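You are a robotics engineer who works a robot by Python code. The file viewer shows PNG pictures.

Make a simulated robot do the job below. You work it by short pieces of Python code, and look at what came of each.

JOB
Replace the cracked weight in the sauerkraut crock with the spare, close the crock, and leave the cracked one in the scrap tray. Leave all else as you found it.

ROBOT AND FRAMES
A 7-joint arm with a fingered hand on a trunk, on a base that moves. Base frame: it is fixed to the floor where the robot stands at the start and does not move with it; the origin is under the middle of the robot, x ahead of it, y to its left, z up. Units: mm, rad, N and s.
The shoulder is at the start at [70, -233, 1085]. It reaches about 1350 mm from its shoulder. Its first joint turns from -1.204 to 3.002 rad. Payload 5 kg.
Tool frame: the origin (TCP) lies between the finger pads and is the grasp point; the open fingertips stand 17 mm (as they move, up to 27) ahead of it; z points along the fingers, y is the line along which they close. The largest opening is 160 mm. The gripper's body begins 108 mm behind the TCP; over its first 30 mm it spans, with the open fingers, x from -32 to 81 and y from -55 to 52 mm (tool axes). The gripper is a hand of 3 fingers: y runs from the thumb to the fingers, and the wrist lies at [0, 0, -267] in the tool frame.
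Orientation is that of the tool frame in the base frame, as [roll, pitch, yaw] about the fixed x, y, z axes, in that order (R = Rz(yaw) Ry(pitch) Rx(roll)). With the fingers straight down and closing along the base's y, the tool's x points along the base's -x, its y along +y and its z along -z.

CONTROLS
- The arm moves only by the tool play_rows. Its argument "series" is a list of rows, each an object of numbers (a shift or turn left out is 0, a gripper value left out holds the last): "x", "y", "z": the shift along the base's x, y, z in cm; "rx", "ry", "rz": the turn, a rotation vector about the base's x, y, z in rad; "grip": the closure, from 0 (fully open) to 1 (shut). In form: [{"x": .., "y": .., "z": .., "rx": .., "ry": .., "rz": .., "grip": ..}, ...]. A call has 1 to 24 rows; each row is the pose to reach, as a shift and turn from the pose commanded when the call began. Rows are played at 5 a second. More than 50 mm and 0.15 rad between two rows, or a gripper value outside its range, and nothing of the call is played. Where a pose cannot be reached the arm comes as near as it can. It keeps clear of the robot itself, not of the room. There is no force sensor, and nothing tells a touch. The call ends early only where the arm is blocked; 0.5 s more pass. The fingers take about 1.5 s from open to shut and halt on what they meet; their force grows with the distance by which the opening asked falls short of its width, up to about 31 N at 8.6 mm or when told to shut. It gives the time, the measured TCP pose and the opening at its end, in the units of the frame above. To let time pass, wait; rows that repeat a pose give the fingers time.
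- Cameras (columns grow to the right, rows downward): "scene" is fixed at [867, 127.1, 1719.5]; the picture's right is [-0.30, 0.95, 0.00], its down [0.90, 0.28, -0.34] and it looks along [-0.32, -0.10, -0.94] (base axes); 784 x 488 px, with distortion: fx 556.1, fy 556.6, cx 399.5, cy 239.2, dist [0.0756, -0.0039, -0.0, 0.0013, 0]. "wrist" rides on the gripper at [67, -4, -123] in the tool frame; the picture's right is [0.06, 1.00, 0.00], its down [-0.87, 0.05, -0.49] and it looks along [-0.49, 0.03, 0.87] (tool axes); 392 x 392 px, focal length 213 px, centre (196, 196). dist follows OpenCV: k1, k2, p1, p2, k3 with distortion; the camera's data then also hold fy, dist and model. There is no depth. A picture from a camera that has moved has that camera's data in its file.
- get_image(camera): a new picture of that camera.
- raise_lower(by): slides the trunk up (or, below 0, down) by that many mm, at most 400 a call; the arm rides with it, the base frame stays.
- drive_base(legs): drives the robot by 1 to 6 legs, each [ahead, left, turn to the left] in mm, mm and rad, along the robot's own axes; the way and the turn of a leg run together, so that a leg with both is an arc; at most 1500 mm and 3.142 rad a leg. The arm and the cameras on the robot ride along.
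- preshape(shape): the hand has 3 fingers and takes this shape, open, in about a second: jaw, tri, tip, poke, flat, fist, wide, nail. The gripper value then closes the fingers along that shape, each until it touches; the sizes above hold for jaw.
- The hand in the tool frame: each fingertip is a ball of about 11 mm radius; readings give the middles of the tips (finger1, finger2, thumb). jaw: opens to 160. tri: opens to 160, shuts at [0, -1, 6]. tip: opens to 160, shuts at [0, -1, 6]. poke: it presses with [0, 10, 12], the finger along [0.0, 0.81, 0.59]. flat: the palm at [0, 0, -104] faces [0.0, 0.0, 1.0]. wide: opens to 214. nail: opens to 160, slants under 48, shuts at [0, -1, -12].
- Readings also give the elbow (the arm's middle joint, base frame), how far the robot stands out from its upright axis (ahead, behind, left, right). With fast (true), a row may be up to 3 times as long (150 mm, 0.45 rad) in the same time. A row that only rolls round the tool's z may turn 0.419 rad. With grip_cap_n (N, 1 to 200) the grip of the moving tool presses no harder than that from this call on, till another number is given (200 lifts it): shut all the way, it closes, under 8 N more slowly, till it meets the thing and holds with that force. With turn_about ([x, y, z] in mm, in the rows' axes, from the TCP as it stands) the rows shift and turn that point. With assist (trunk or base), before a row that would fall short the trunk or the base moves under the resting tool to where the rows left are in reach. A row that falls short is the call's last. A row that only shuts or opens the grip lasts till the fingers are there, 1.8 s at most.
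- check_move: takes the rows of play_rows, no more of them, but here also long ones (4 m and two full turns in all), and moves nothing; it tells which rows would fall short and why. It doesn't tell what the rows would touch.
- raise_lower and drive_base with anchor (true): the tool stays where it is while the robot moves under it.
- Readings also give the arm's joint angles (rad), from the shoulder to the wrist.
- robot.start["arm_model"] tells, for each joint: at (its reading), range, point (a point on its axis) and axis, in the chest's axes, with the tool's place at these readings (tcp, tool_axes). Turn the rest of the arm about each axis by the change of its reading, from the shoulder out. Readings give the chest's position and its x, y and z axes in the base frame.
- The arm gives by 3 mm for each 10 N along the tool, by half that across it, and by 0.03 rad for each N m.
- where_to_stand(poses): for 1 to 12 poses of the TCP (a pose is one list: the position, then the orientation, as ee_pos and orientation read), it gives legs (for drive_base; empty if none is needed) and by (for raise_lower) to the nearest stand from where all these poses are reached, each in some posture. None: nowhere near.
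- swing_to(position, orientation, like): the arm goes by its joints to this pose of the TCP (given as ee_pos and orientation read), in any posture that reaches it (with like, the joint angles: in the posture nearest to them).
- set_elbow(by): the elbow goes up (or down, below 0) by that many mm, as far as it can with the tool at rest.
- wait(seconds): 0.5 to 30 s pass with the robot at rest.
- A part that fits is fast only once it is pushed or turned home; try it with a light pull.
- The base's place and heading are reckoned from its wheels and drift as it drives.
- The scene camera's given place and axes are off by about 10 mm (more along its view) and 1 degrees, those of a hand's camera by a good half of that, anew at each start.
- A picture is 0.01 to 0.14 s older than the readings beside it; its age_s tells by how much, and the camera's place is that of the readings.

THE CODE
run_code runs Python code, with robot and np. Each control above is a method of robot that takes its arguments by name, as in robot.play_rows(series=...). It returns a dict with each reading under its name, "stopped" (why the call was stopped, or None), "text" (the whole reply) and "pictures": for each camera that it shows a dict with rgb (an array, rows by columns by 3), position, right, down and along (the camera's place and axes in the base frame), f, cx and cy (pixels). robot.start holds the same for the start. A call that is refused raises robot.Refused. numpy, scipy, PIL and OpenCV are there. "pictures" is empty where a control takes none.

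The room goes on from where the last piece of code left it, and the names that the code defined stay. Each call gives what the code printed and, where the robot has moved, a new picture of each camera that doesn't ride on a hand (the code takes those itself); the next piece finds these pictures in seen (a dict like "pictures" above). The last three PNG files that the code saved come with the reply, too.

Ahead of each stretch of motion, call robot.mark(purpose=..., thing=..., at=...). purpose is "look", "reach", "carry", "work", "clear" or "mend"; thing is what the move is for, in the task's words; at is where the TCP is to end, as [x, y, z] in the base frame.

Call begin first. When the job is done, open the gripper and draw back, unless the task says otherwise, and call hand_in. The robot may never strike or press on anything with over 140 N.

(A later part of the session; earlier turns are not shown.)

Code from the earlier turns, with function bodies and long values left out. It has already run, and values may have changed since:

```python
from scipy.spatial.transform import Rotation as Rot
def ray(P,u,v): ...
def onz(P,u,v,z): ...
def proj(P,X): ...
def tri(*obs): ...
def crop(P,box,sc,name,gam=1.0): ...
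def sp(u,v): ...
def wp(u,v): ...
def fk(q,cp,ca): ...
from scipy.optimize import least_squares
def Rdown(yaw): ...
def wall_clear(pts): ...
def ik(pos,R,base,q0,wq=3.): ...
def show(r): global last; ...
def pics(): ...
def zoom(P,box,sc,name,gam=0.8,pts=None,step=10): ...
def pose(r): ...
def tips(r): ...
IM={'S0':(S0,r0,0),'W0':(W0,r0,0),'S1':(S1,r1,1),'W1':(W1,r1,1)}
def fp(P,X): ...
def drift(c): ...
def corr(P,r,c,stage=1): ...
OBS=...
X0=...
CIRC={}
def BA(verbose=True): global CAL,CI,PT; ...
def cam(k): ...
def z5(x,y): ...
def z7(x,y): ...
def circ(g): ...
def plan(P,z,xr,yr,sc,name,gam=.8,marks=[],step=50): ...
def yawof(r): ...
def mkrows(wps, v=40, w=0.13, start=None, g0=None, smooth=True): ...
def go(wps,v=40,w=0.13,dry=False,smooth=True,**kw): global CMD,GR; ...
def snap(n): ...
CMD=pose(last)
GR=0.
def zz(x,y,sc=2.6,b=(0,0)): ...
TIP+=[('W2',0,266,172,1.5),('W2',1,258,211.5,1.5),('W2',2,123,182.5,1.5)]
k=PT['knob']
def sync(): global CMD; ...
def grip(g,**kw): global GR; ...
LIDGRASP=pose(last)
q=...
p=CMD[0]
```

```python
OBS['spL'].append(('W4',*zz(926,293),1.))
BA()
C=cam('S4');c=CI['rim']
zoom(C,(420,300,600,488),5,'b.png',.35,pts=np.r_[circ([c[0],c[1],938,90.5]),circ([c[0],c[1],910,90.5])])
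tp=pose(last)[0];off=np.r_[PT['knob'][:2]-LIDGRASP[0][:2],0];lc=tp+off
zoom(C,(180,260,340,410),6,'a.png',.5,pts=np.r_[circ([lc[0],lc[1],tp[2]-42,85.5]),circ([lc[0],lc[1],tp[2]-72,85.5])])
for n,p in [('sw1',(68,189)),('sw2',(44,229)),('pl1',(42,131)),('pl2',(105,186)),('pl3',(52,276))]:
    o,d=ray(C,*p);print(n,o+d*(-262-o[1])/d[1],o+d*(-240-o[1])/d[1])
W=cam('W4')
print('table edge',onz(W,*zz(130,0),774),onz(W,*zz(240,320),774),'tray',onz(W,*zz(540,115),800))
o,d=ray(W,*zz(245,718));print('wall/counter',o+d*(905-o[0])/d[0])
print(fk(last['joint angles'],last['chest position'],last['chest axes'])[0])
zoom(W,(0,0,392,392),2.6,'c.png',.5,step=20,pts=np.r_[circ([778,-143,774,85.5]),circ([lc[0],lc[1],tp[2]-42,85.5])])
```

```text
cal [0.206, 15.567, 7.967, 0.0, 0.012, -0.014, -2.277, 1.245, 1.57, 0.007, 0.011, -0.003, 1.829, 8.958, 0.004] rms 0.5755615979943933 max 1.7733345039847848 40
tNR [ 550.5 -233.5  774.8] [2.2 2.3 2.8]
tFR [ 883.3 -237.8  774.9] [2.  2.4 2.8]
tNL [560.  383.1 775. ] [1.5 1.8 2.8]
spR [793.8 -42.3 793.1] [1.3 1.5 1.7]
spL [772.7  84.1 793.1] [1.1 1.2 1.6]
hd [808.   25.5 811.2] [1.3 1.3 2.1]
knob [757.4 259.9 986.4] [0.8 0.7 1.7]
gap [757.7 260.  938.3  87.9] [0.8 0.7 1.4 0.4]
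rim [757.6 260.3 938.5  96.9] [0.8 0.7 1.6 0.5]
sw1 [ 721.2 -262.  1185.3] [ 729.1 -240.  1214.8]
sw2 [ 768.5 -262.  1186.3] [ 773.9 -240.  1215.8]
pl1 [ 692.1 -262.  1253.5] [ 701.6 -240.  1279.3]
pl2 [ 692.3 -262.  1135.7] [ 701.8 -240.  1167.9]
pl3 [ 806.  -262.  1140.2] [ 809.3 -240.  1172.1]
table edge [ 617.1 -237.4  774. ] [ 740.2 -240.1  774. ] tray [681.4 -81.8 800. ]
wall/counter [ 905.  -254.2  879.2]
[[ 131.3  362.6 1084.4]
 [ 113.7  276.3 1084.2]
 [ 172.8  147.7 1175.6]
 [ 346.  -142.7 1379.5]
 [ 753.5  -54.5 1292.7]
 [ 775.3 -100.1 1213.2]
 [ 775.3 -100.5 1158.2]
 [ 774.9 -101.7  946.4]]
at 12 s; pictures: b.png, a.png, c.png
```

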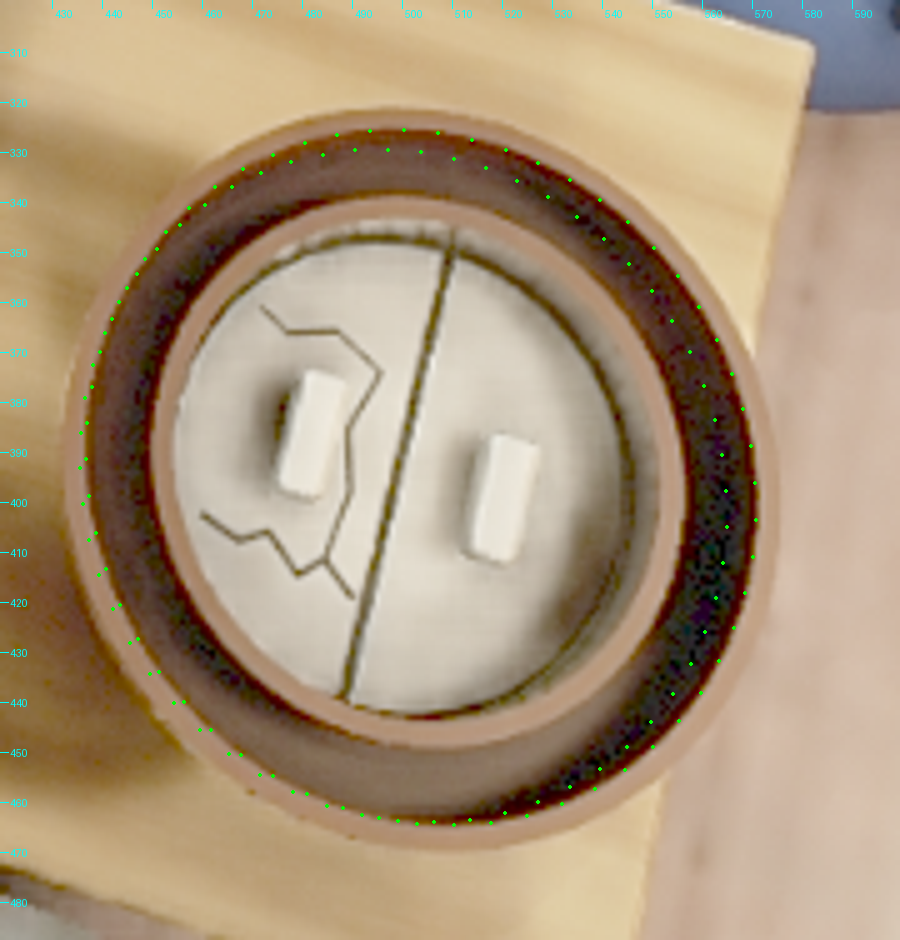

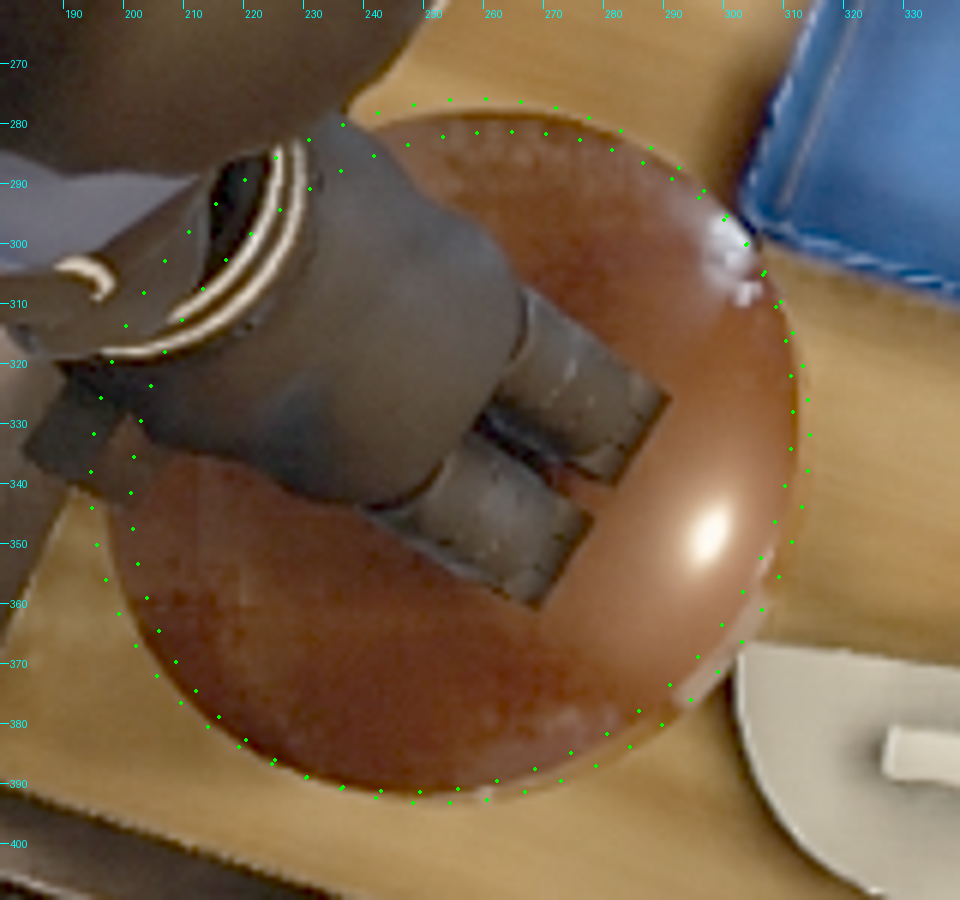

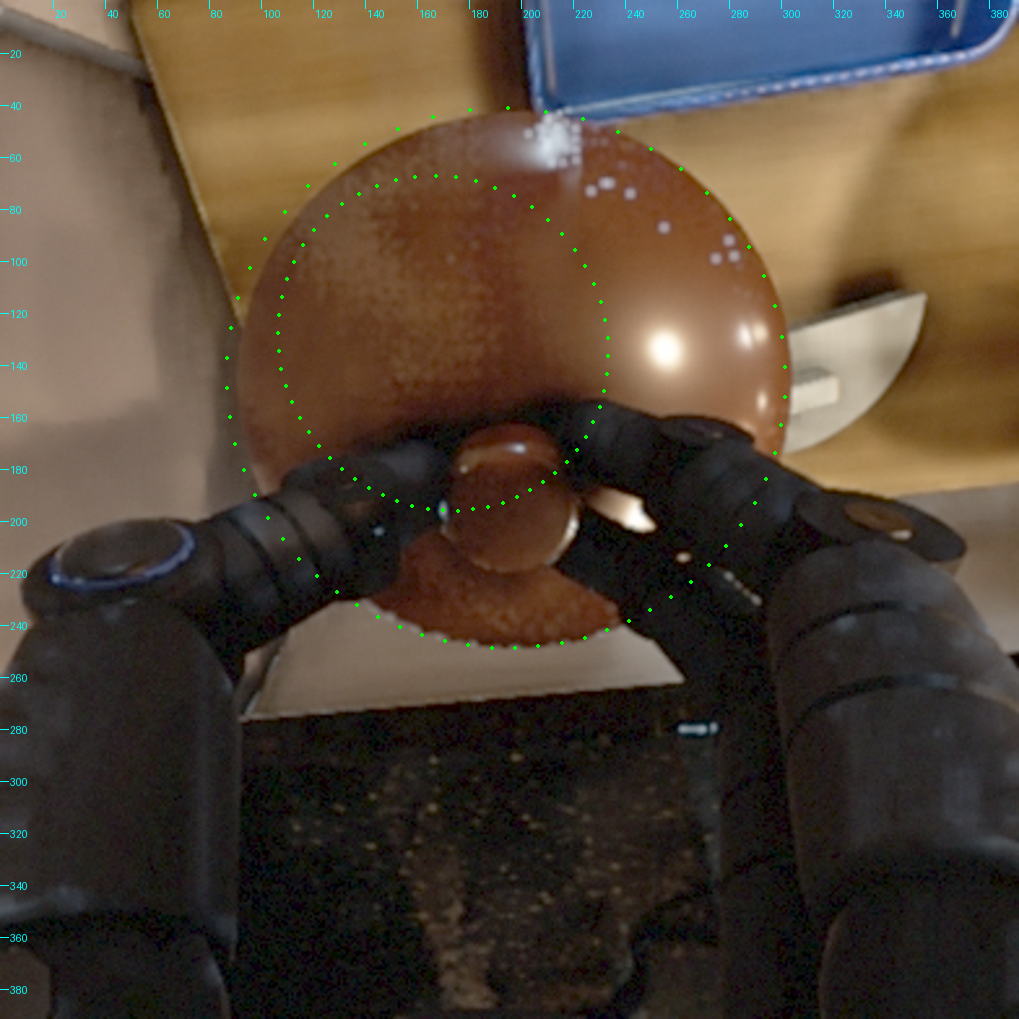

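```python
def feel(zmin,step=4,thr=1.6,verbose=True):
    # ease down till the measured height stops following
    global CMD,last
    z0=last['ee_pos'][2];tot=0
    while z0-tot>zmin:
        r=robot.play_rows(series=[dict(z=-step/10)]);tot+=step;last=r
        lag=r['ee_pos'][2]-(z0-tot)
        print(round(z0-tot,1),r['ee_pos'],'lag %.1f'%lag,r['orientation'],r['width'],r['fingertips'],r['stopped'])
        if lag>thr or r['stopped']:break
    sync()
sync()
robot.mark(purpose='carry',thing='crock lid',at=[780,-143,825])
go([((779,-140,885),None,None),((780,-143,838),None,None)],v=25)
feel(812,step=5,thr=2.0)
snap('5')
zoom(cam('W5'),(0,0,392,392),2.6,'c.png',.5,step=20)
```

```text
stopped None
time_s 13.9
ee_pos [781.4, -142.0, 843.7]
orientation [-3.138, -0.003, 2.931]
width 25.4
fingertips [[14.9, 21.0, 6.0], [-15.2, 21.6, 6.2], [-0.3, -25.3, 4.4]]
joint angles [2.217, 0.836, -2.388, 1.552, -1.276, 0.414, 0.613]
elbow [356.7, -178.7, 1301.0]
robot x, y, heading [90.0, 520.5, -0.2]
chest position [93.4, 515.0, 1084.0]
838.7 [781.5, -141.9, 843.4] lag 4.7 [-3.141, -0.001, 2.932] 25.3 [[14.9, 21.0, 6.0], [-15.2, 21.6, 6.2], [-0.3, -25.3, 4.4]] None
at 15 s; pictures: scene, c.png
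```

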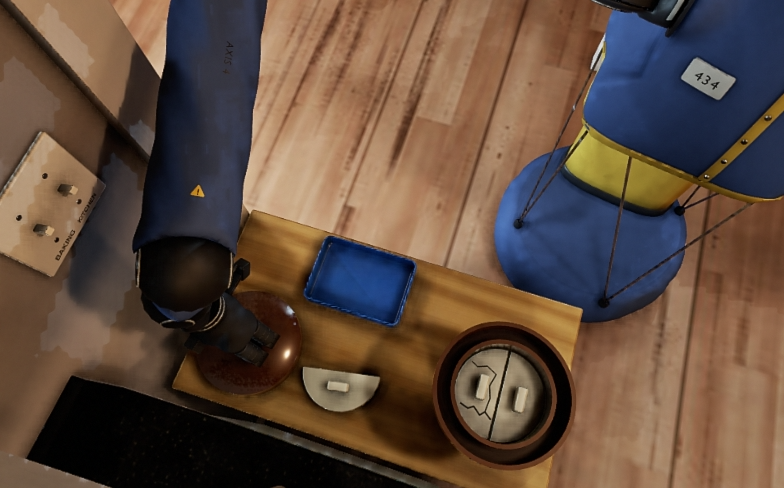

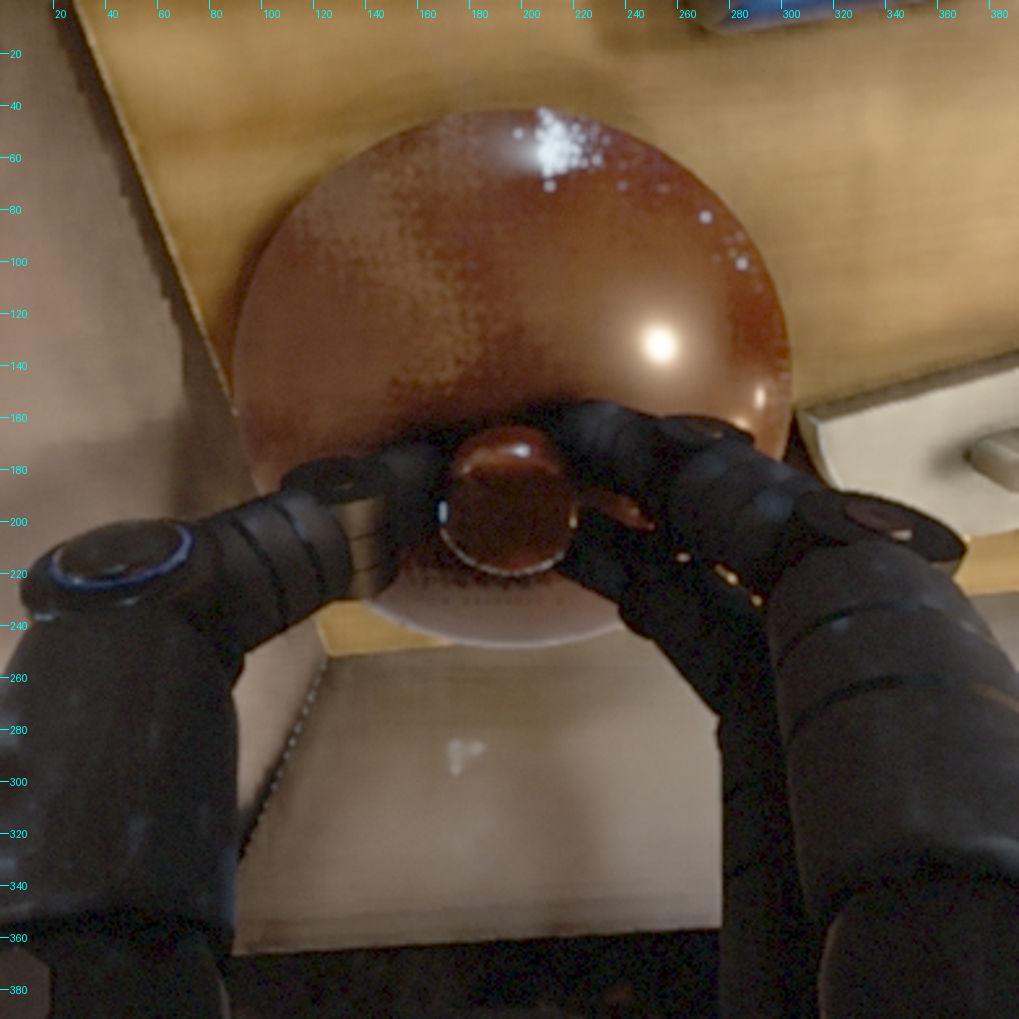

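```python
LIDDOWN=pose(last)
def intool(k,u,v,x):
    P=cam(k);p,R=pose(IM[k][1]);o,d=ray(P,u,v);o=R.T@(o-p);d=R.T@d;return o+d*(x-o[0])/d[0]
for k,lst in [('W3',[((320,477),12),((115,553),13),((712,427),27),((885,517),28)]),('W2',[((248,473),12),((35,565),13),((805,440),27),((985,543),28)])]:
    print(k,IM[k][1]['fingertips'],[intool(k,*zz(*p),x) for p,x in lst])
C=cam('S4')
def fitc(P,pts,z):
    X=np.array([onz(P,*p,z) for p in pts])[:,:2]
    s=least_squares(lambda g:np.linalg.norm(X-g[:2],axis=1)-g[2],[*X.mean(0),60]);return s.x,np.abs(s.fun).max()
ro=[z5(*p) for p in [(151,450),(400,195),(686,500),(430,747),(240,260),(600,290),(610,675),(235,660)]]
ri=[z5(*p) for p in [(173,450),(400,218),(661,500),(430,722),(255,278),(585,307),(592,657),(250,641)]]
wt=[z5(*p) for p in [(380,245),(500,279),(620,480),(575,630),(420,711),(240,300)]]
for z in (938,930,920,910,900,890,880):
    print(z,fitc(C,ro,z),fitc(C,ri,z),fitc(C,wt,z))
for z in (940,930,920,910):
    a,b=onz(C,*z5(327,372),z),onz(C,*z5(298,496),z);a2,b2=onz(C,*z5(518,436),z),onz(C,*z5(491,561),z)
    print(z,(a+b)/2,np.linalg.norm(a-b),(a2+b2)/2,np.linalg.norm(a2-b2))
a,b=onz(C,*z5(450,255),900),onz(C,*z5(346,697),900);print(a,b,np.degrees(np.arctan2(*(b-a)[1::-1])))
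zoom(cam('W5'),(290,130,392,220),9,'a.png',.8)
zoom(C,(295,355,390,420),10,'b.png',1.2,step=5)
zoom(C,(445,335,565,455),8,'c.png',1.3,step=5)
```

```text
W3 [[14.8, 23.6, 6.5], [-14.7, 22.9, 7.0], [0.4, -28.4, 5.6]] [array([ 12. , -41.5, -17.7]), array([ 13. , -62.9, -50.4]), array([ 27. ,  38.9, -13.7]), array([ 28. ,  52.2, -51.6])]
W2 [[14.9, 45.7, 5.9], [-15.9, 46.2, 6.2], [0.2, -47.9, 5.2]] [array([ 12. , -55. , -17.8]), array([ 13. , -70.7, -54.8]), array([ 27. ,  58.5, -17.9]), array([ 28. ,  64.5, -57.9])]
938 (array([758.1, 259.8,  71.8]), np.float64(1.1389735765068707)) (array([758.3, 259.7,  65.5]), np.float64(1.1514156733389314)) (array([761.7, 254.9,  60.5]), np.float64(0.2986886877727528))
930 (array([757. , 261. ,  72.5]), np.float64(1.1505152705160242)) (array([757.2, 260.9,  66.1]), np.float64(1.1630834461214192)) (array([760.6, 256. ,  61.1]), np.float64(0.3017154242668951))
920 (array([755.7, 262.5,  73.4]), np.float64(1.1649423857489154)) (array([755.9, 262.4,  67. ]), np.float64(1.1776681645182805)) (array([759.3, 257.4,  61.9]), np.float64(0.3054988449889464))
910 (array([754.3, 264. ,  74.3]), np.float64(1.179369500700389)) (array([754.5, 263.8,  67.8]), np.float64(1.1922528810887911)) (array([757.9, 258.9,  62.7]), np.float64(0.30928226584116203))
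900 (array([752.9, 265.4,  75.2]), np.float64(1.1937966177682995)) (array([753.1, 265.3,  68.6]), np.float64(1.2068375971202983)) (array([756.6, 260.3,  63.4]), np.float64(0.3130656868314645))
890 (array([751.5, 266.9,  76.1]), np.float64(1.208223733770751)) (array([751.7, 266.8,  69.5]), np.float64(1.221422314412294)) (array([755.3, 261.7,  64.2]), np.float64(0.31684910736059635))
880 (array([750.1, 268.4,  77.1]), np.float64(1.2226508499902593)) (array([750.3, 268.3,  70.3]), np.float64(1.2360070323505283)) (array([753.9, 263.1,  65. ]), np.float64(0.32063252818845456))
940 [759.3 230.9 940. ] 34.08425909242352 [760.4 284.3 940. ] 33.81476327788515
930 [758. 232. 930.] 34.51709307460329 [759.  286.1 930. ] 34.24417494871966
920 [756.6 233.1 920. ] 34.949927056783054 [757.6 287.9 920. ] 34.673586619554285
910 [755.2 234.3 910. ] 35.38276103896293 [756.3 289.7 910. ] 35.102998290388676
[692.8 262.  900. ] [819.5 260.5 900. ] -0.7010296666033212
at 15 s; pictures: a.png, b.png, c.png
```

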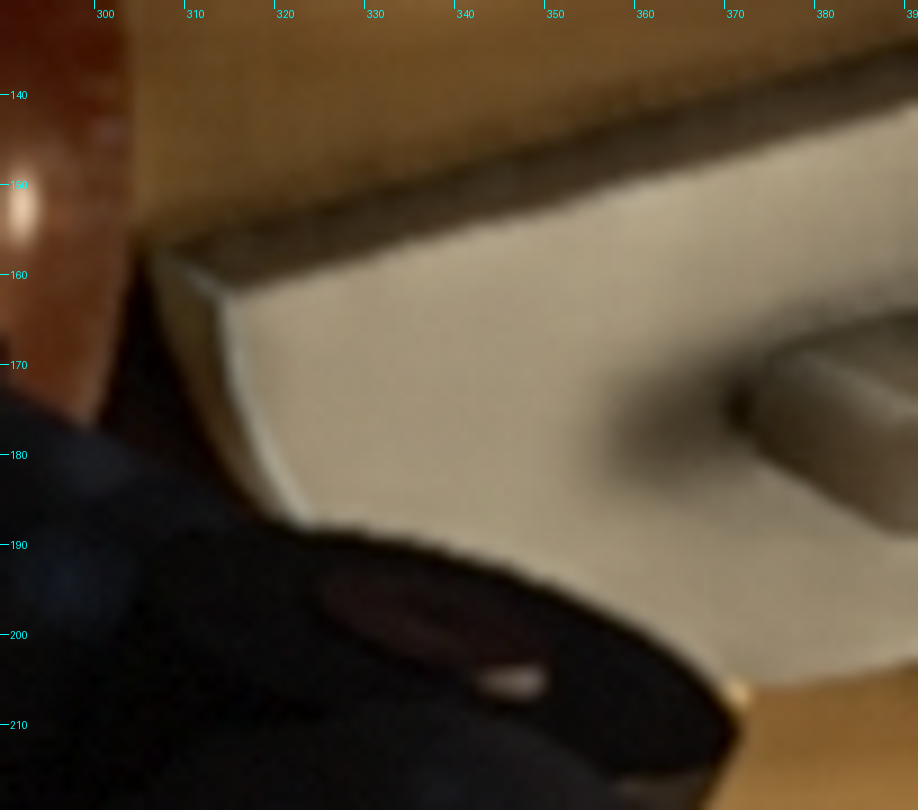

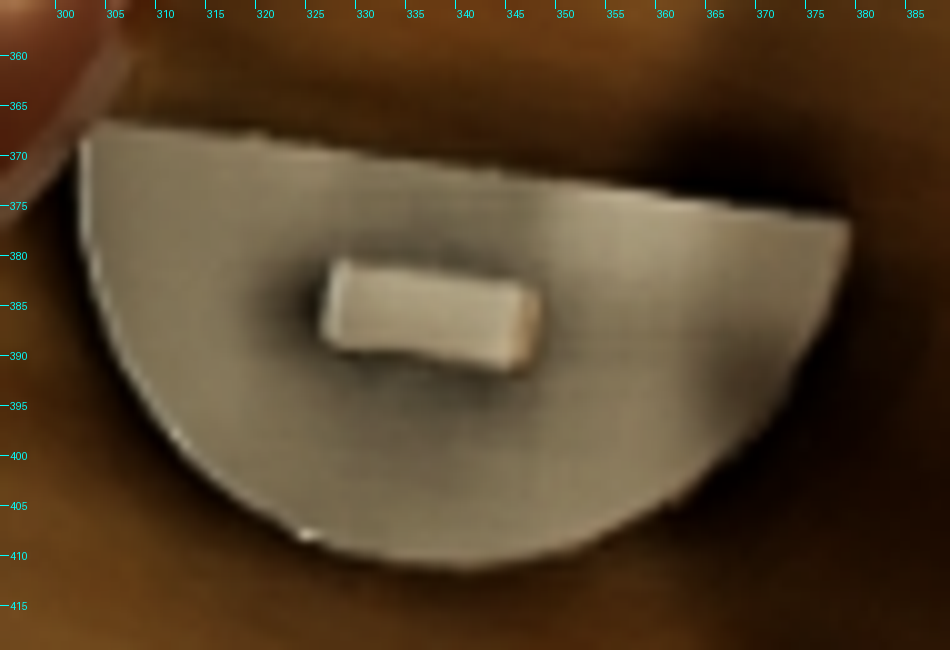

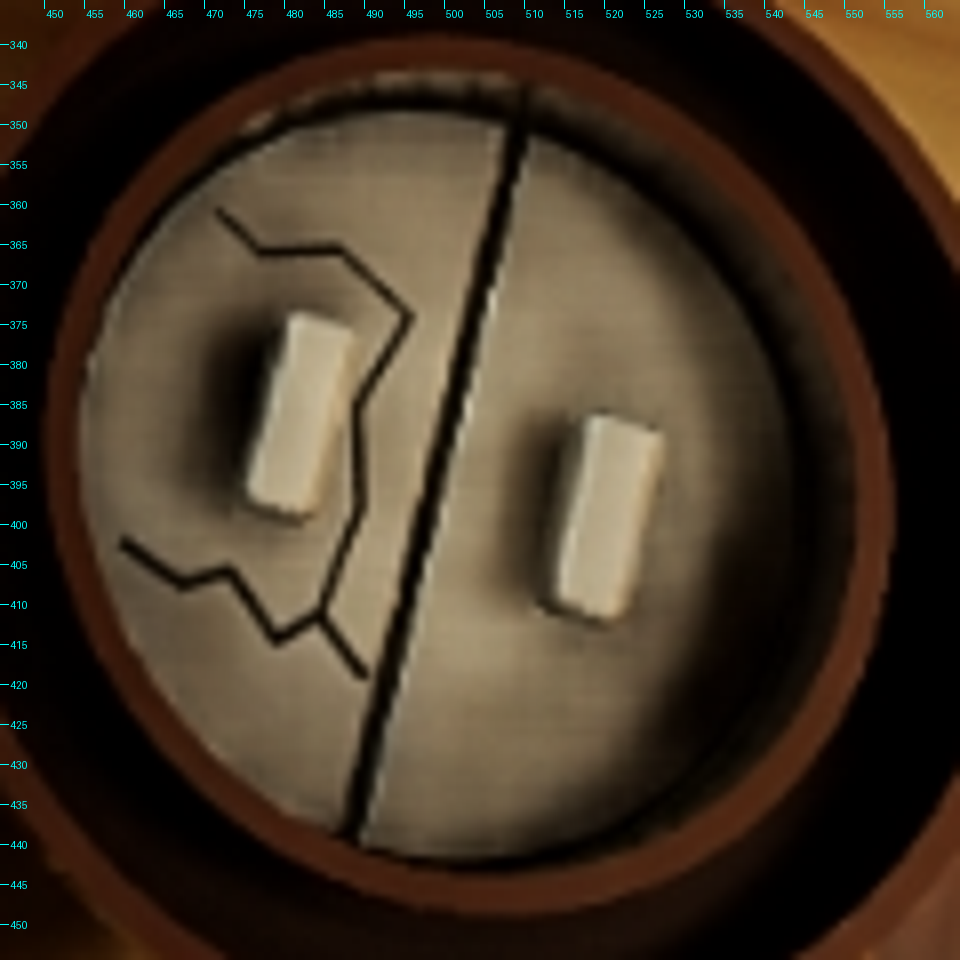

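```python
robot.mark(purpose='clear',thing='crock lid',at=[781,-142,845])
r=robot.play_rows(series=[dict(z=.8,grip=1.),dict(z=.9,grip=.8),dict(z=.9,grip=.62),dict(z=.9,grip=.62),dict(z=1.0,grip=.62)]);GR=.62;show(r);sync()
robot.mark(purpose='reach',thing='cracked weight',at=[770,135,1010])
if last['width']>50:
    go([((781,-141,885),None,None),((777,-30,975),None,None),((770,135,1010),None,None)],v=38)
snap('6')
zoom(cam('W6'),(0,0,392,392),2.6,'c.png',.8,step=20)
```

```text
stopped None
time_s 17.1
ee_pos [780.2, -143.8, 845.3]
orientation [-3.139, -0.003, 2.932]
width 61.3
fingertips [[15.3, 40.7, 6.5], [-15.1, 41.1, 6.1], [-0.2, -42.0, 5.2]]
joint angles [2.217, 0.838, -2.384, 1.552, -1.279, 0.414, 0.611]
elbow [356.9, -179.8, 1302.0]
robot x, y, heading [89.9, 520.5, -0.2]
chest position [92.7, 513.7, 1084.1]
stopped None
time_s 19.9
ee_pos [771.3, 136.6, 1009.5]
orientation [-3.139, -0.002, 2.931]
width 60.9
fingertips [[15.3, 40.7, 6.5], [-15.1, 41.1, 6.1], [-0.2, -42.0, 5.2]]
joint angles [2.419, 0.583, -2.243, 1.806, -1.285, 0.623, 1.084]
elbow [385.2, -69.2, 1433.7]
robot x, y, heading [87.2, 518.3, -0.207]
chest position [93.7, 515.2, 1084.5]
at 20 s; pictures: scene, c.png
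```

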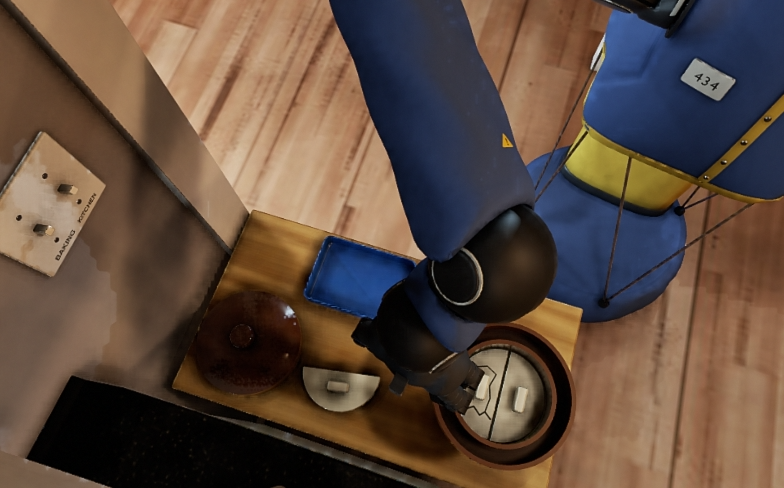

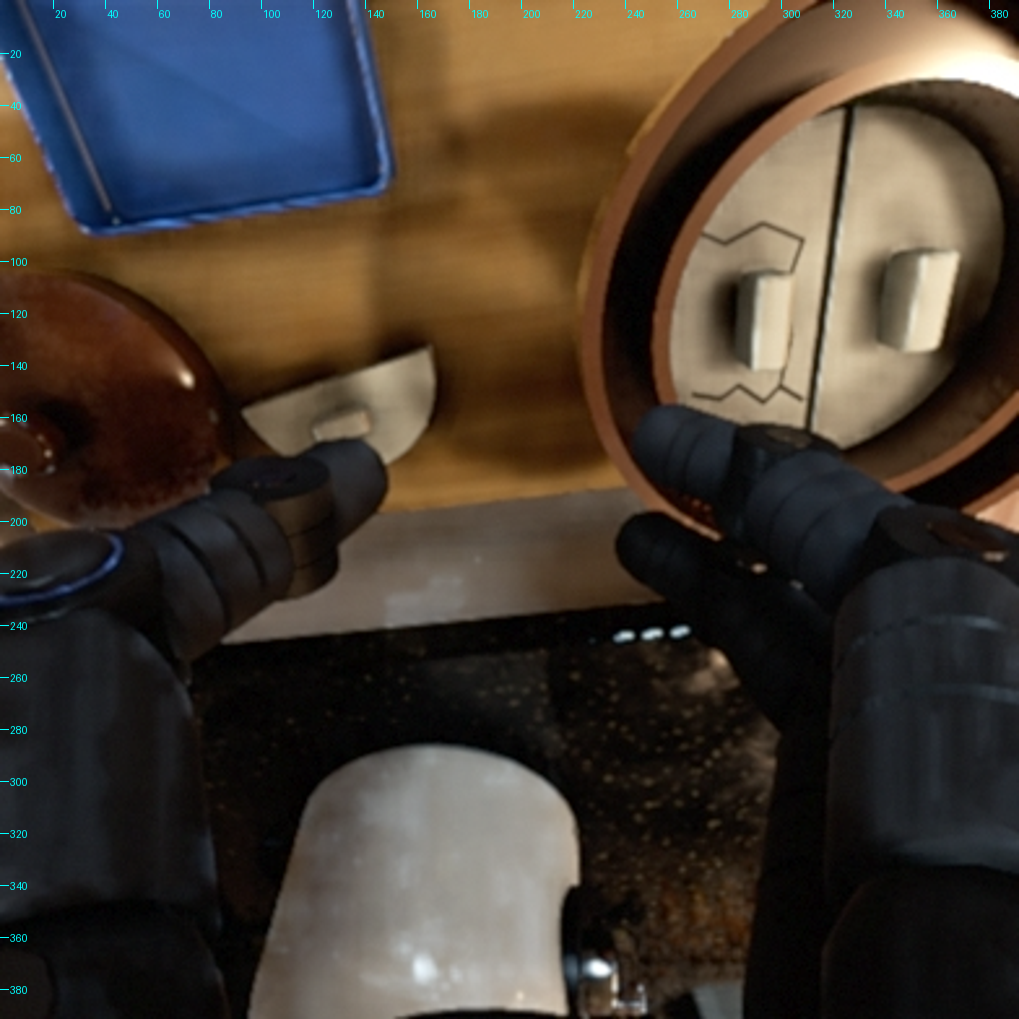

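```python
zoom(cam('W6'),(240,15,392,190),6,'a.png',1.0)
zoom(cam('W6'),(80,120,180,190),10,'b.png',1.0,step=5)
zoom(cam('W6'),(270,80,380,160),9,'c.png',1.3,step=5)
print(last['chest axes'])
```

```text
[[0.9797, -0.2003, -0.0043], [0.2003, 0.9797, 0.0041], [0.0034, -0.0048, 1.0]]
at 20 s; pictures: a.png, b.png, c.png
```

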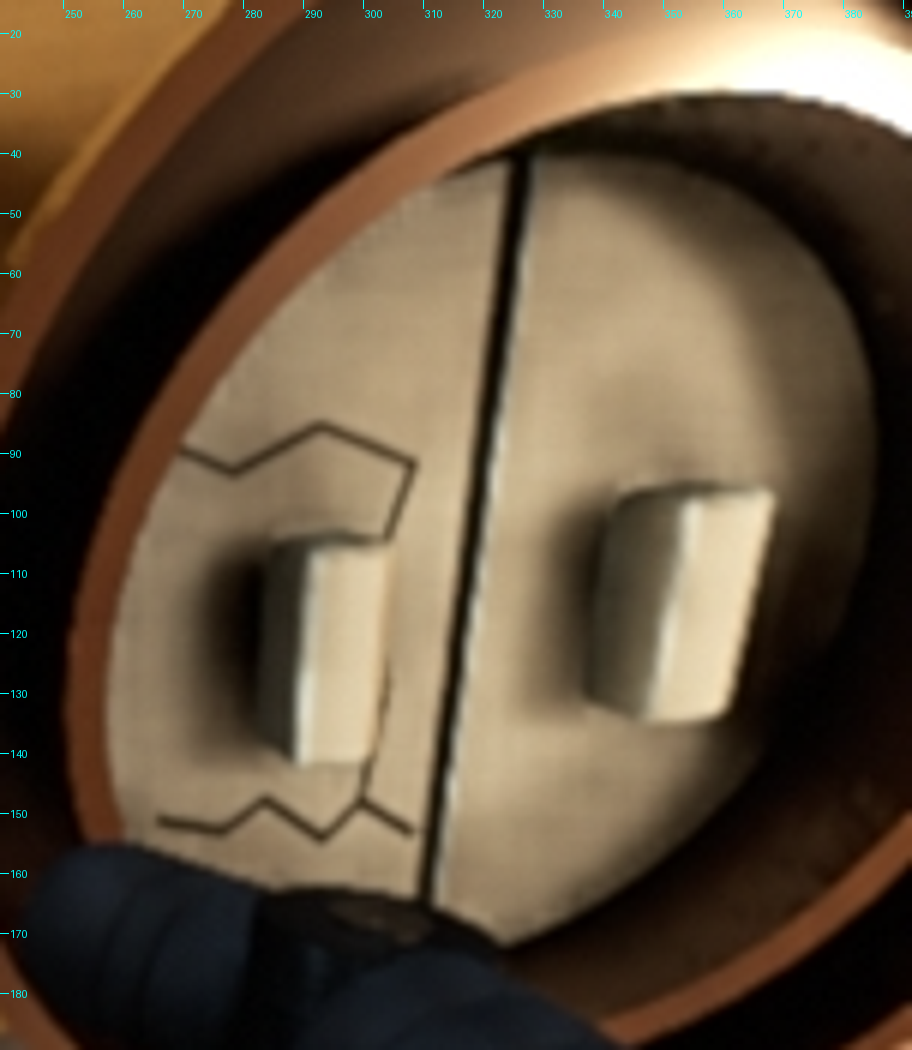

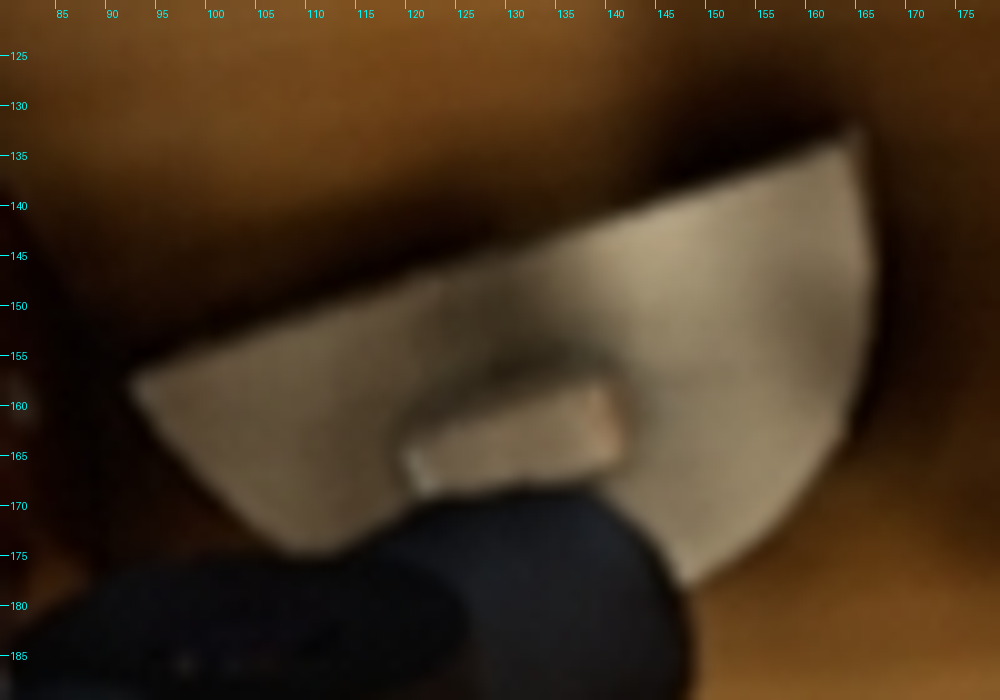

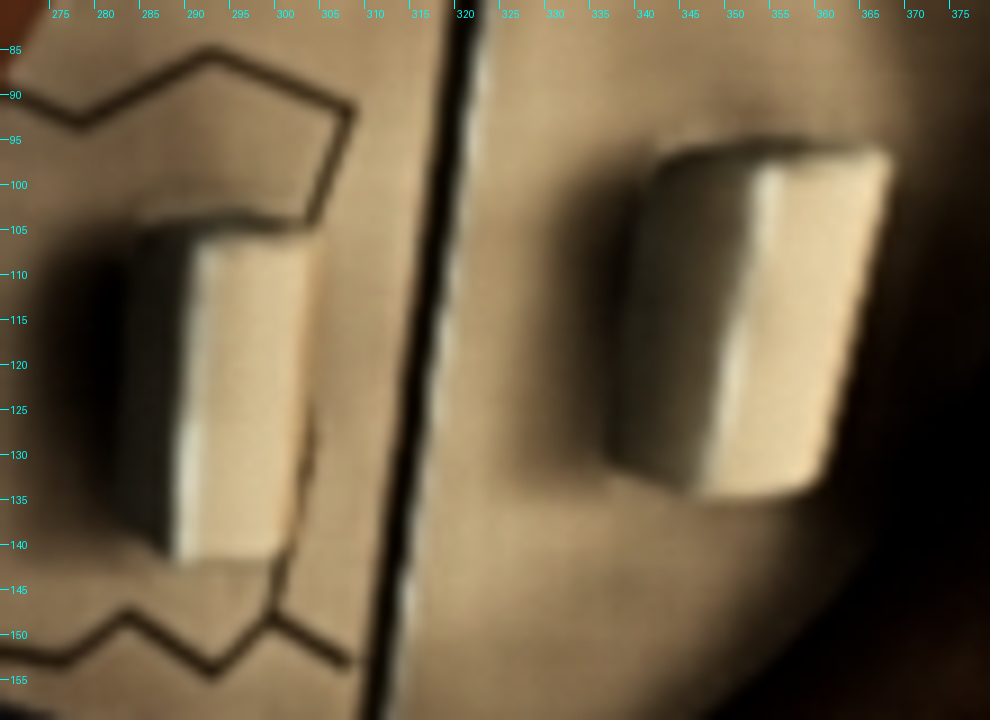

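```python
s8=lambda x,y:zz(x,y,8,(445,335)); w6=lambda x,y:zz(x,y,6,(240,15)); w9=lambda x,y:zz(x,y,9,(270,80)); w10=lambda x,y:zz(x,y,10,(80,120)); s10=lambda x,y:zz(x,y,10,(295,355))
for n,a,b in [('k1',(261,251),(233,472)),('k2',(340,250),(321,427)),('k3',(409,318),(414,463)),('k4',(322,613),(361,801)),('k5',(277,640),(322,838)),('k6',(229,570),(267,801)),('k7',(123,544),(160,822))]:
    OBS[n]=[('S4',*s8(*a),.5),('W6',*w6(*b),.5)];X0[n]=[757,240,902]
OBS['hc']=[('S4',*s8(299,415),.6),('W6',*w9(243,398),.7)];X0['hc']=[757,233,921]
OBS['hg']=[('S4',*s8(606,517),.6),('W6',*w9(789,325),.7)];X0['hg']=[757,287,921]
OBS['spR'].append(('W6',*w10(128,382),.7));OBS['spL'].append(('W6',*w10(848,147),.7));OBS['hd'].append(('W6',*w10(515,438),.8))
OBS['spR'].append(('W5',*zz(220,296,9,(290,130)),.7))
OBS['spRb']=[('W5',*zz(146,250,9,(290,130)),.8)];X0['spRb']=[794,-42,775]
del OBS['spRb']
CIRC['ri']=([758,260,935,66],[('S4',[s8(*p) for p in [(80,420),(440,69),(857,500),(490,872),(200,175),(720,185),(765,755),(200,730)]],.6),('W6',[w6(*p) for p in [(106,720),(182,440),(330,256),(440,175),(735,92),(880,121),(800,912),(650,1000)]],.6)])
CIRC['wt']=([758,260,902,63],[('S4',[s8(*p) for p in [(400,109),(793,480),(480,858),(200,198),(650,207)]],.7),('W6',[w6(*p) for p in [(590,157),(760,205),(876,440),(640,868),(530,935)]],.7)])
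BA()
o,d=ray(cam('W5'),*zz(146,250,9,(290,130)));print('spare foot',o+d*(PT['spR'][1]-o[1])/d[1])
W=cam('W6');h=PT['hc']
print([onz(W,*w9(*p),h[2]) for p in [(190,238),(320,233),(293,558),(170,563)]],[onz(W,*w9(*p),PT['k3'][2]) for p in [(135,232),(112,528)]])
```

```text
cal [-0.095, 16.566, 6.785, -0.0, 0.013, -0.013, -2.52, 1.221, 1.701, 0.006, 0.012, -0.002, 1.552, 9.203, 0.005] rms 0.5787280883585649 max 1.9625959675006874 161
tNR [ 550.1 -232.7  775.1] [1.9 1.9 2.6]
tFR [ 882.5 -236.7  775.2] [1.6 1.9 2.6]
tNL [559.4 383.  775.4] [1.5 1.7 2.7]
spR [792.8 -41.8 792.5] [0.8 0.8 1.2]
spL [772.3  84.7 792.6] [0.9 0.9 1.3]
hd [807.   26.1 811.1] [1.  1.  1.9]
knob [756.8 260.  987. ] [0.8 0.6 1.5]
k1 [728.5 221.8 906.5] [0.7 0.9 2.8]
k2 [724.1 235.3 905.9] [0.7 1.  2.7]
k3 [731.5 250.3 905.4] [0.7 1.  2.5]
k4 [785.5 246.5 906.2] [0.8 0.9 2. ]
k5 [791.9 240.4 905.2] [0.8 0.8 2. ]
k6 [783.1 229.6 906.5] [0.8 0.8 2.1]
k7 [784.4 210.9 906.2] [0.8 0.8 2.2]
hc [755.8 233.9 922.8] [0.8 1.  2.6]
hg [756.5 288.1 923.5] [0.8 1.2 2.2]
gap [757.1 260.2 938.6  87.6] [0.7 0.6 1.3 0.3]
rim [757.1 260.4 938.9  96.6] [0.8 0.7 1.5 0.4]
ri [756.4 260.9 934.3  65.6] [0.6 0.7 1.4 0.3]
wt [756.2 261.1 905.7  62.7] [0.7 1.  1.9 0.5]
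spare foot [793.2 -41.8 776.6]
[array([739.1, 227.7, 922.8]), array([740.5, 240.6, 922.8]), array([773.4, 240.9, 922.8]), array([772.1, 227.7, 922.8])] [array([740.3, 228.5, 905.4]), array([772.4, 227.5, 905.4])]
at 20 s; pictures: none, as the robot has not moved
```

```python
robot.mark(purpose='reach',thing='cracked weight',at=[756,234,925])
r=robot.preshape(shape='tip');show(r);GR=0.
snap('7')
zoom(cam('W7'),(0,0,392,392),2.6,'c.png',.55,step=20,pts=tips(last))
```

```text
stopped None
time_s 20.8
ee_pos [771.2, 136.9, 1009.7]
orientation [-3.141, -0.002, 2.933]
width 159.5
fingertips [[15.7, 88.8, 7.1], [-14.8, 88.6, 6.7], [0.8, -89.0, 6.0]]
joint angles [2.419, 0.583, -2.243, 1.806, -1.285, 0.625, 1.084]
elbow [385.2, -69.2, 1433.7]
robot x, y, heading [87.3, 518.4, -0.207]
chest position [93.7, 515.6, 1084.5]
at 21 s; pictures: scene, c.png
```

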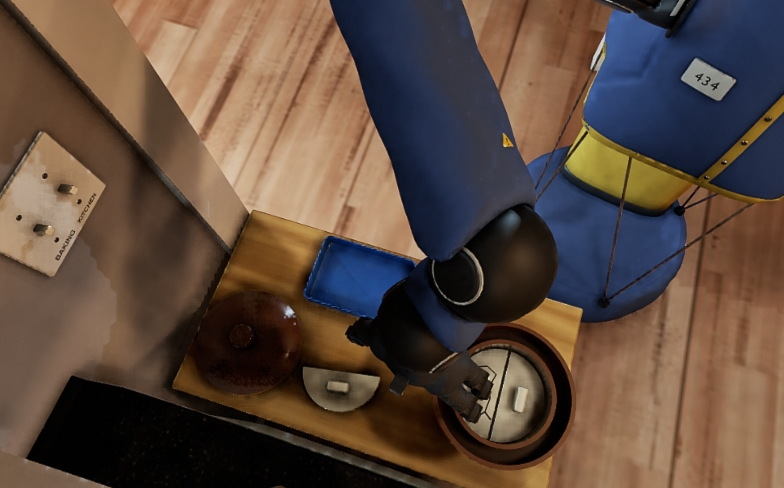

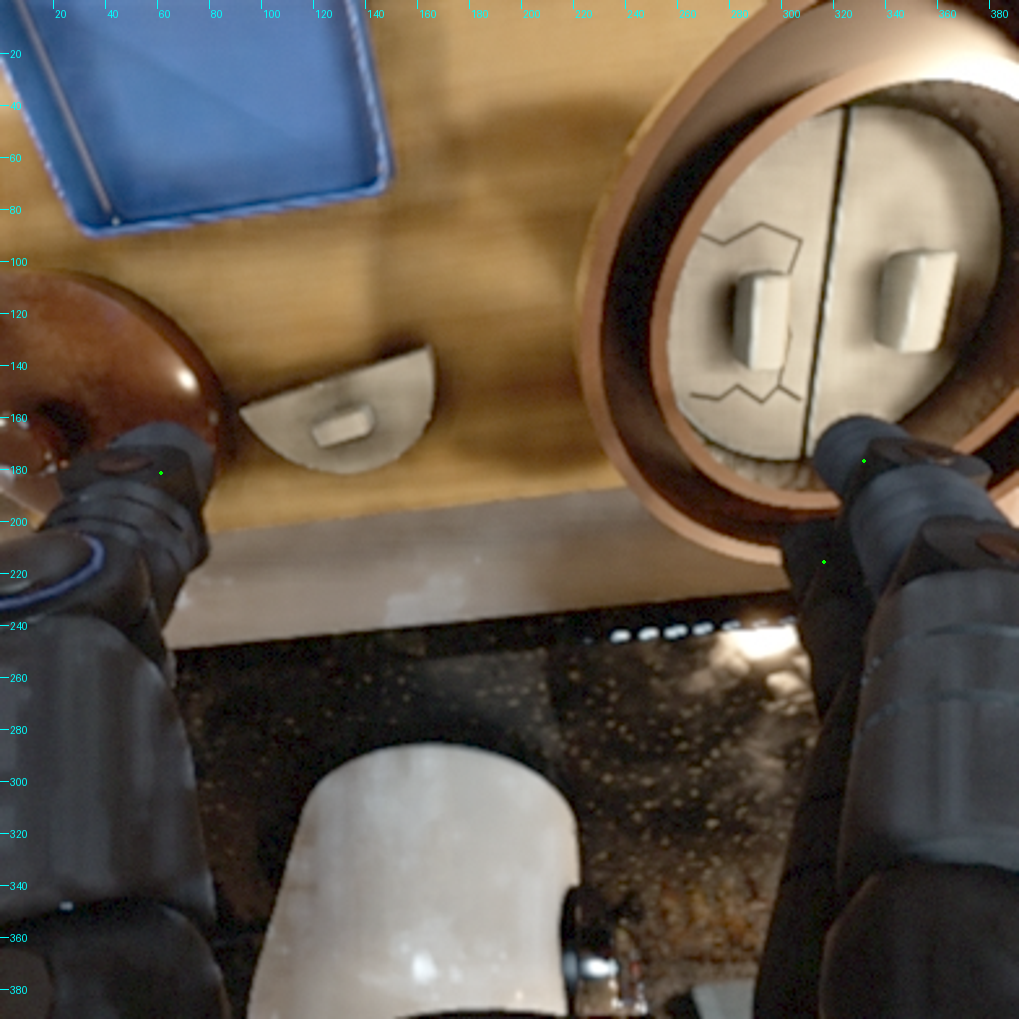

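```python
def Rt(yaw,tilt=0,pitch=0): # tilt>0: wrist leans toward the tool's +y (finger side)
    return Rdown(yaw)@Rot.from_euler('x',tilt,degrees=True).as_matrix()@Rot.from_euler('y',pitch,degrees=True).as_matrix()
print(Rt(0,6)@np.array([0,0,-267]))
sync()
go([((762,205,1000),None,.55),((756,237,962),Rt(0,6),.85)],v=22)
snap('8')
zoom(cam('W8'),(0,0,392,392),2.6,'c.png',.55,step=20,pts=np.r_[tips(last),circ(CI['ri'])])
zoom(cam('W8'),(60,110,300,270),4.5,'b.png',.5,step=10,pts=np.r_[tips(last),[PT['hc']]])
```

```text
[  0.   27.9 265.5]
stopped None
time_s 22.7
ee_pos [754.5, 236.6, 961.6]
orientation [-3.034, -0.001, -3.141]
width 58.8
fingertips [[15.2, 33.8, 6.7], [-15.4, 32.7, 6.1], [0.0, -47.0, 5.4]]
joint angles [2.368, 0.44, -2.183, 1.923, -1.234, 0.543, 1.129]
elbow [439.9, -6.7, 1443.6]
robot x, y, heading [87.2, 518.4, -0.207]
chest position [93.7, 515.7, 1086.9]
at 23 s; pictures: scene, c.png, b.png
```

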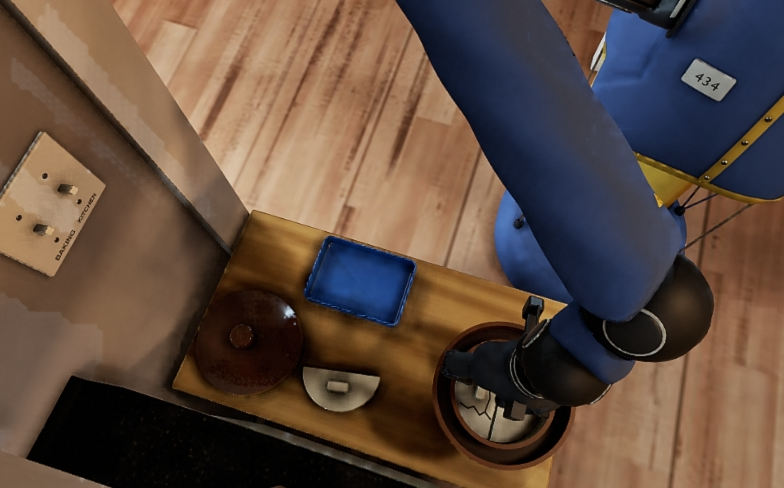

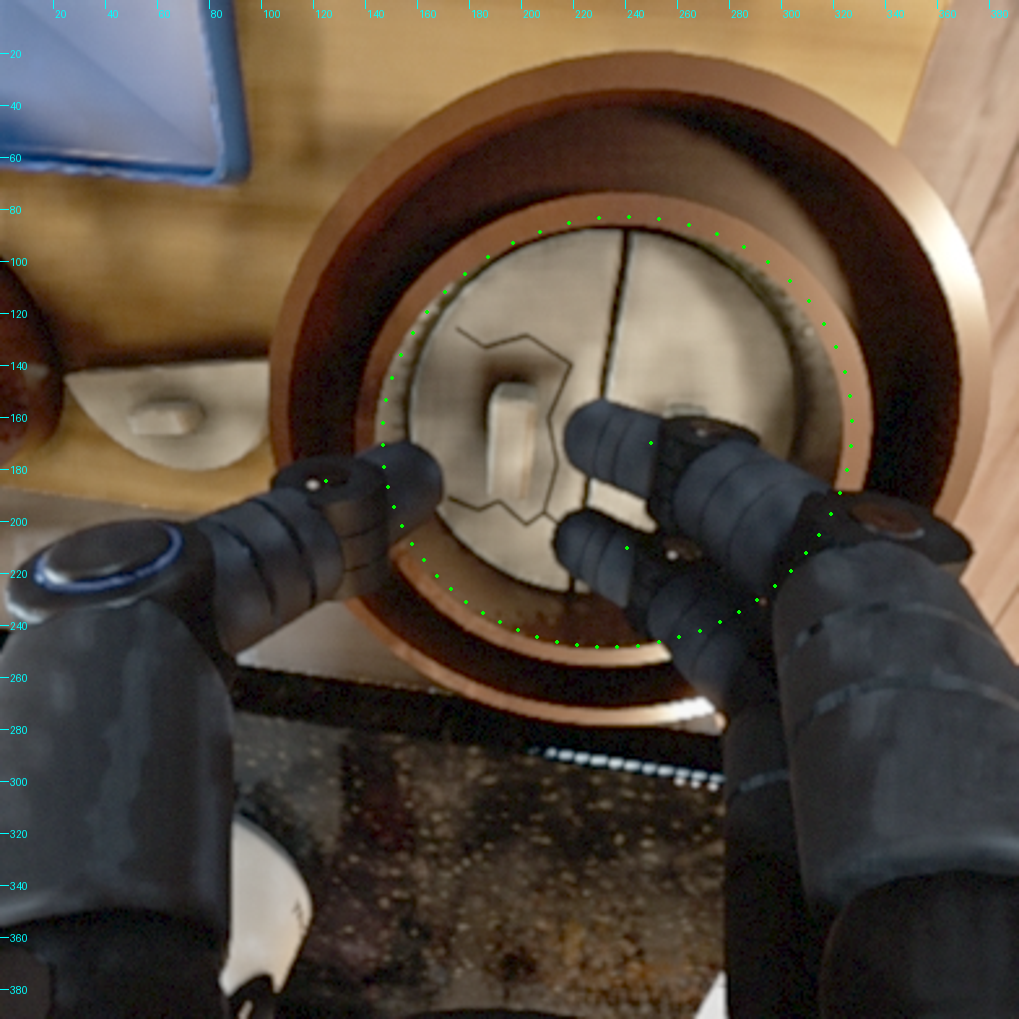

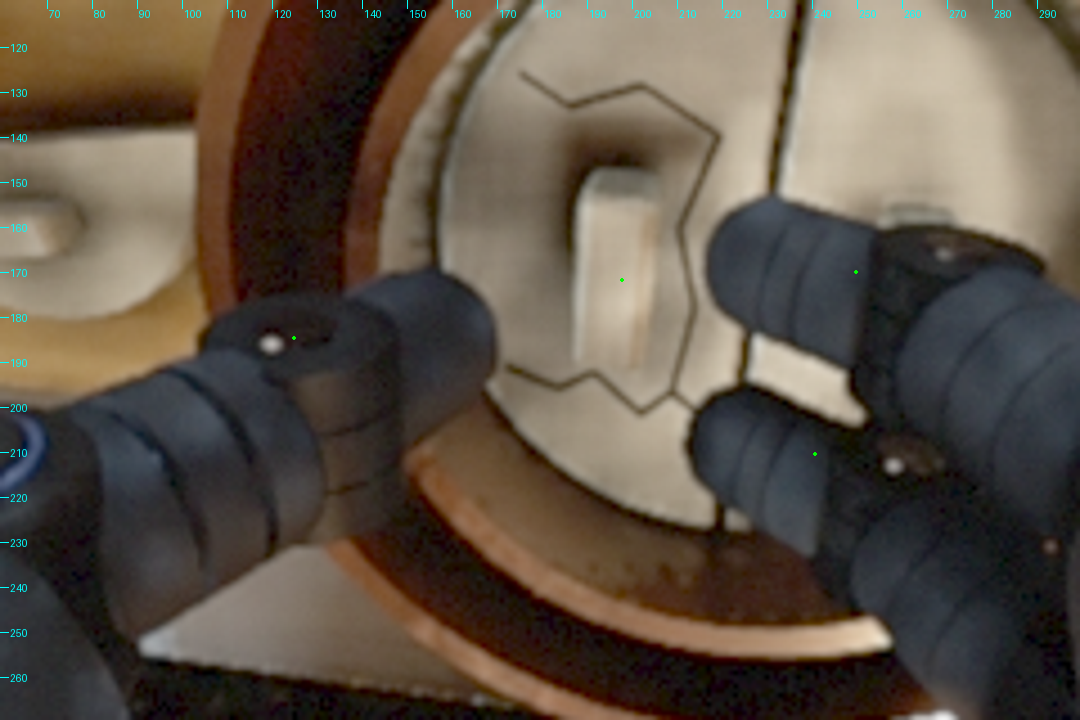

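```python
r=robot.wait(seconds=.5);show(r)
old=IM['W8'][0]['position']
snap('8');print(old,IM['W8'][0]['position'])
zoom(cam('W8'),(130,60,340,270),5,'c.png',.8,step=10,pts=np.r_[tips(last),circ(CI['ri']),circ(CI['wt']),[PT[k] for k in ('k1','k2','k3','k4','k5','k6','k7','hc')]])
zoom(cam('S8'),(430,290,590,450),6,'b.png',.55,step=10,pts=np.r_[tips(last),circ(CI['ri'])])
```

```text
stopped None
time_s 23.8
ee_pos [754.7, 237.0, 961.6]
orientation [-3.033, 0.001, 3.14]
width 23.0
fingertips [[15.3, 19.3, 5.5], [-15.1, 19.7, 5.6], [0.1, -22.9, 2.9]]
joint angles [2.368, 0.438, -2.183, 1.923, -1.234, 0.541, 1.133]
elbow [440.0, -5.4, 1443.6]
robot x, y, heading [87.3, 518.4, -0.207]
chest position [93.7, 515.8, 1086.9]
[ 688.   245.7 1084.3] [ 688.   245.6 1084.3]
at 24 s; pictures: scene, c.png, b.png
```

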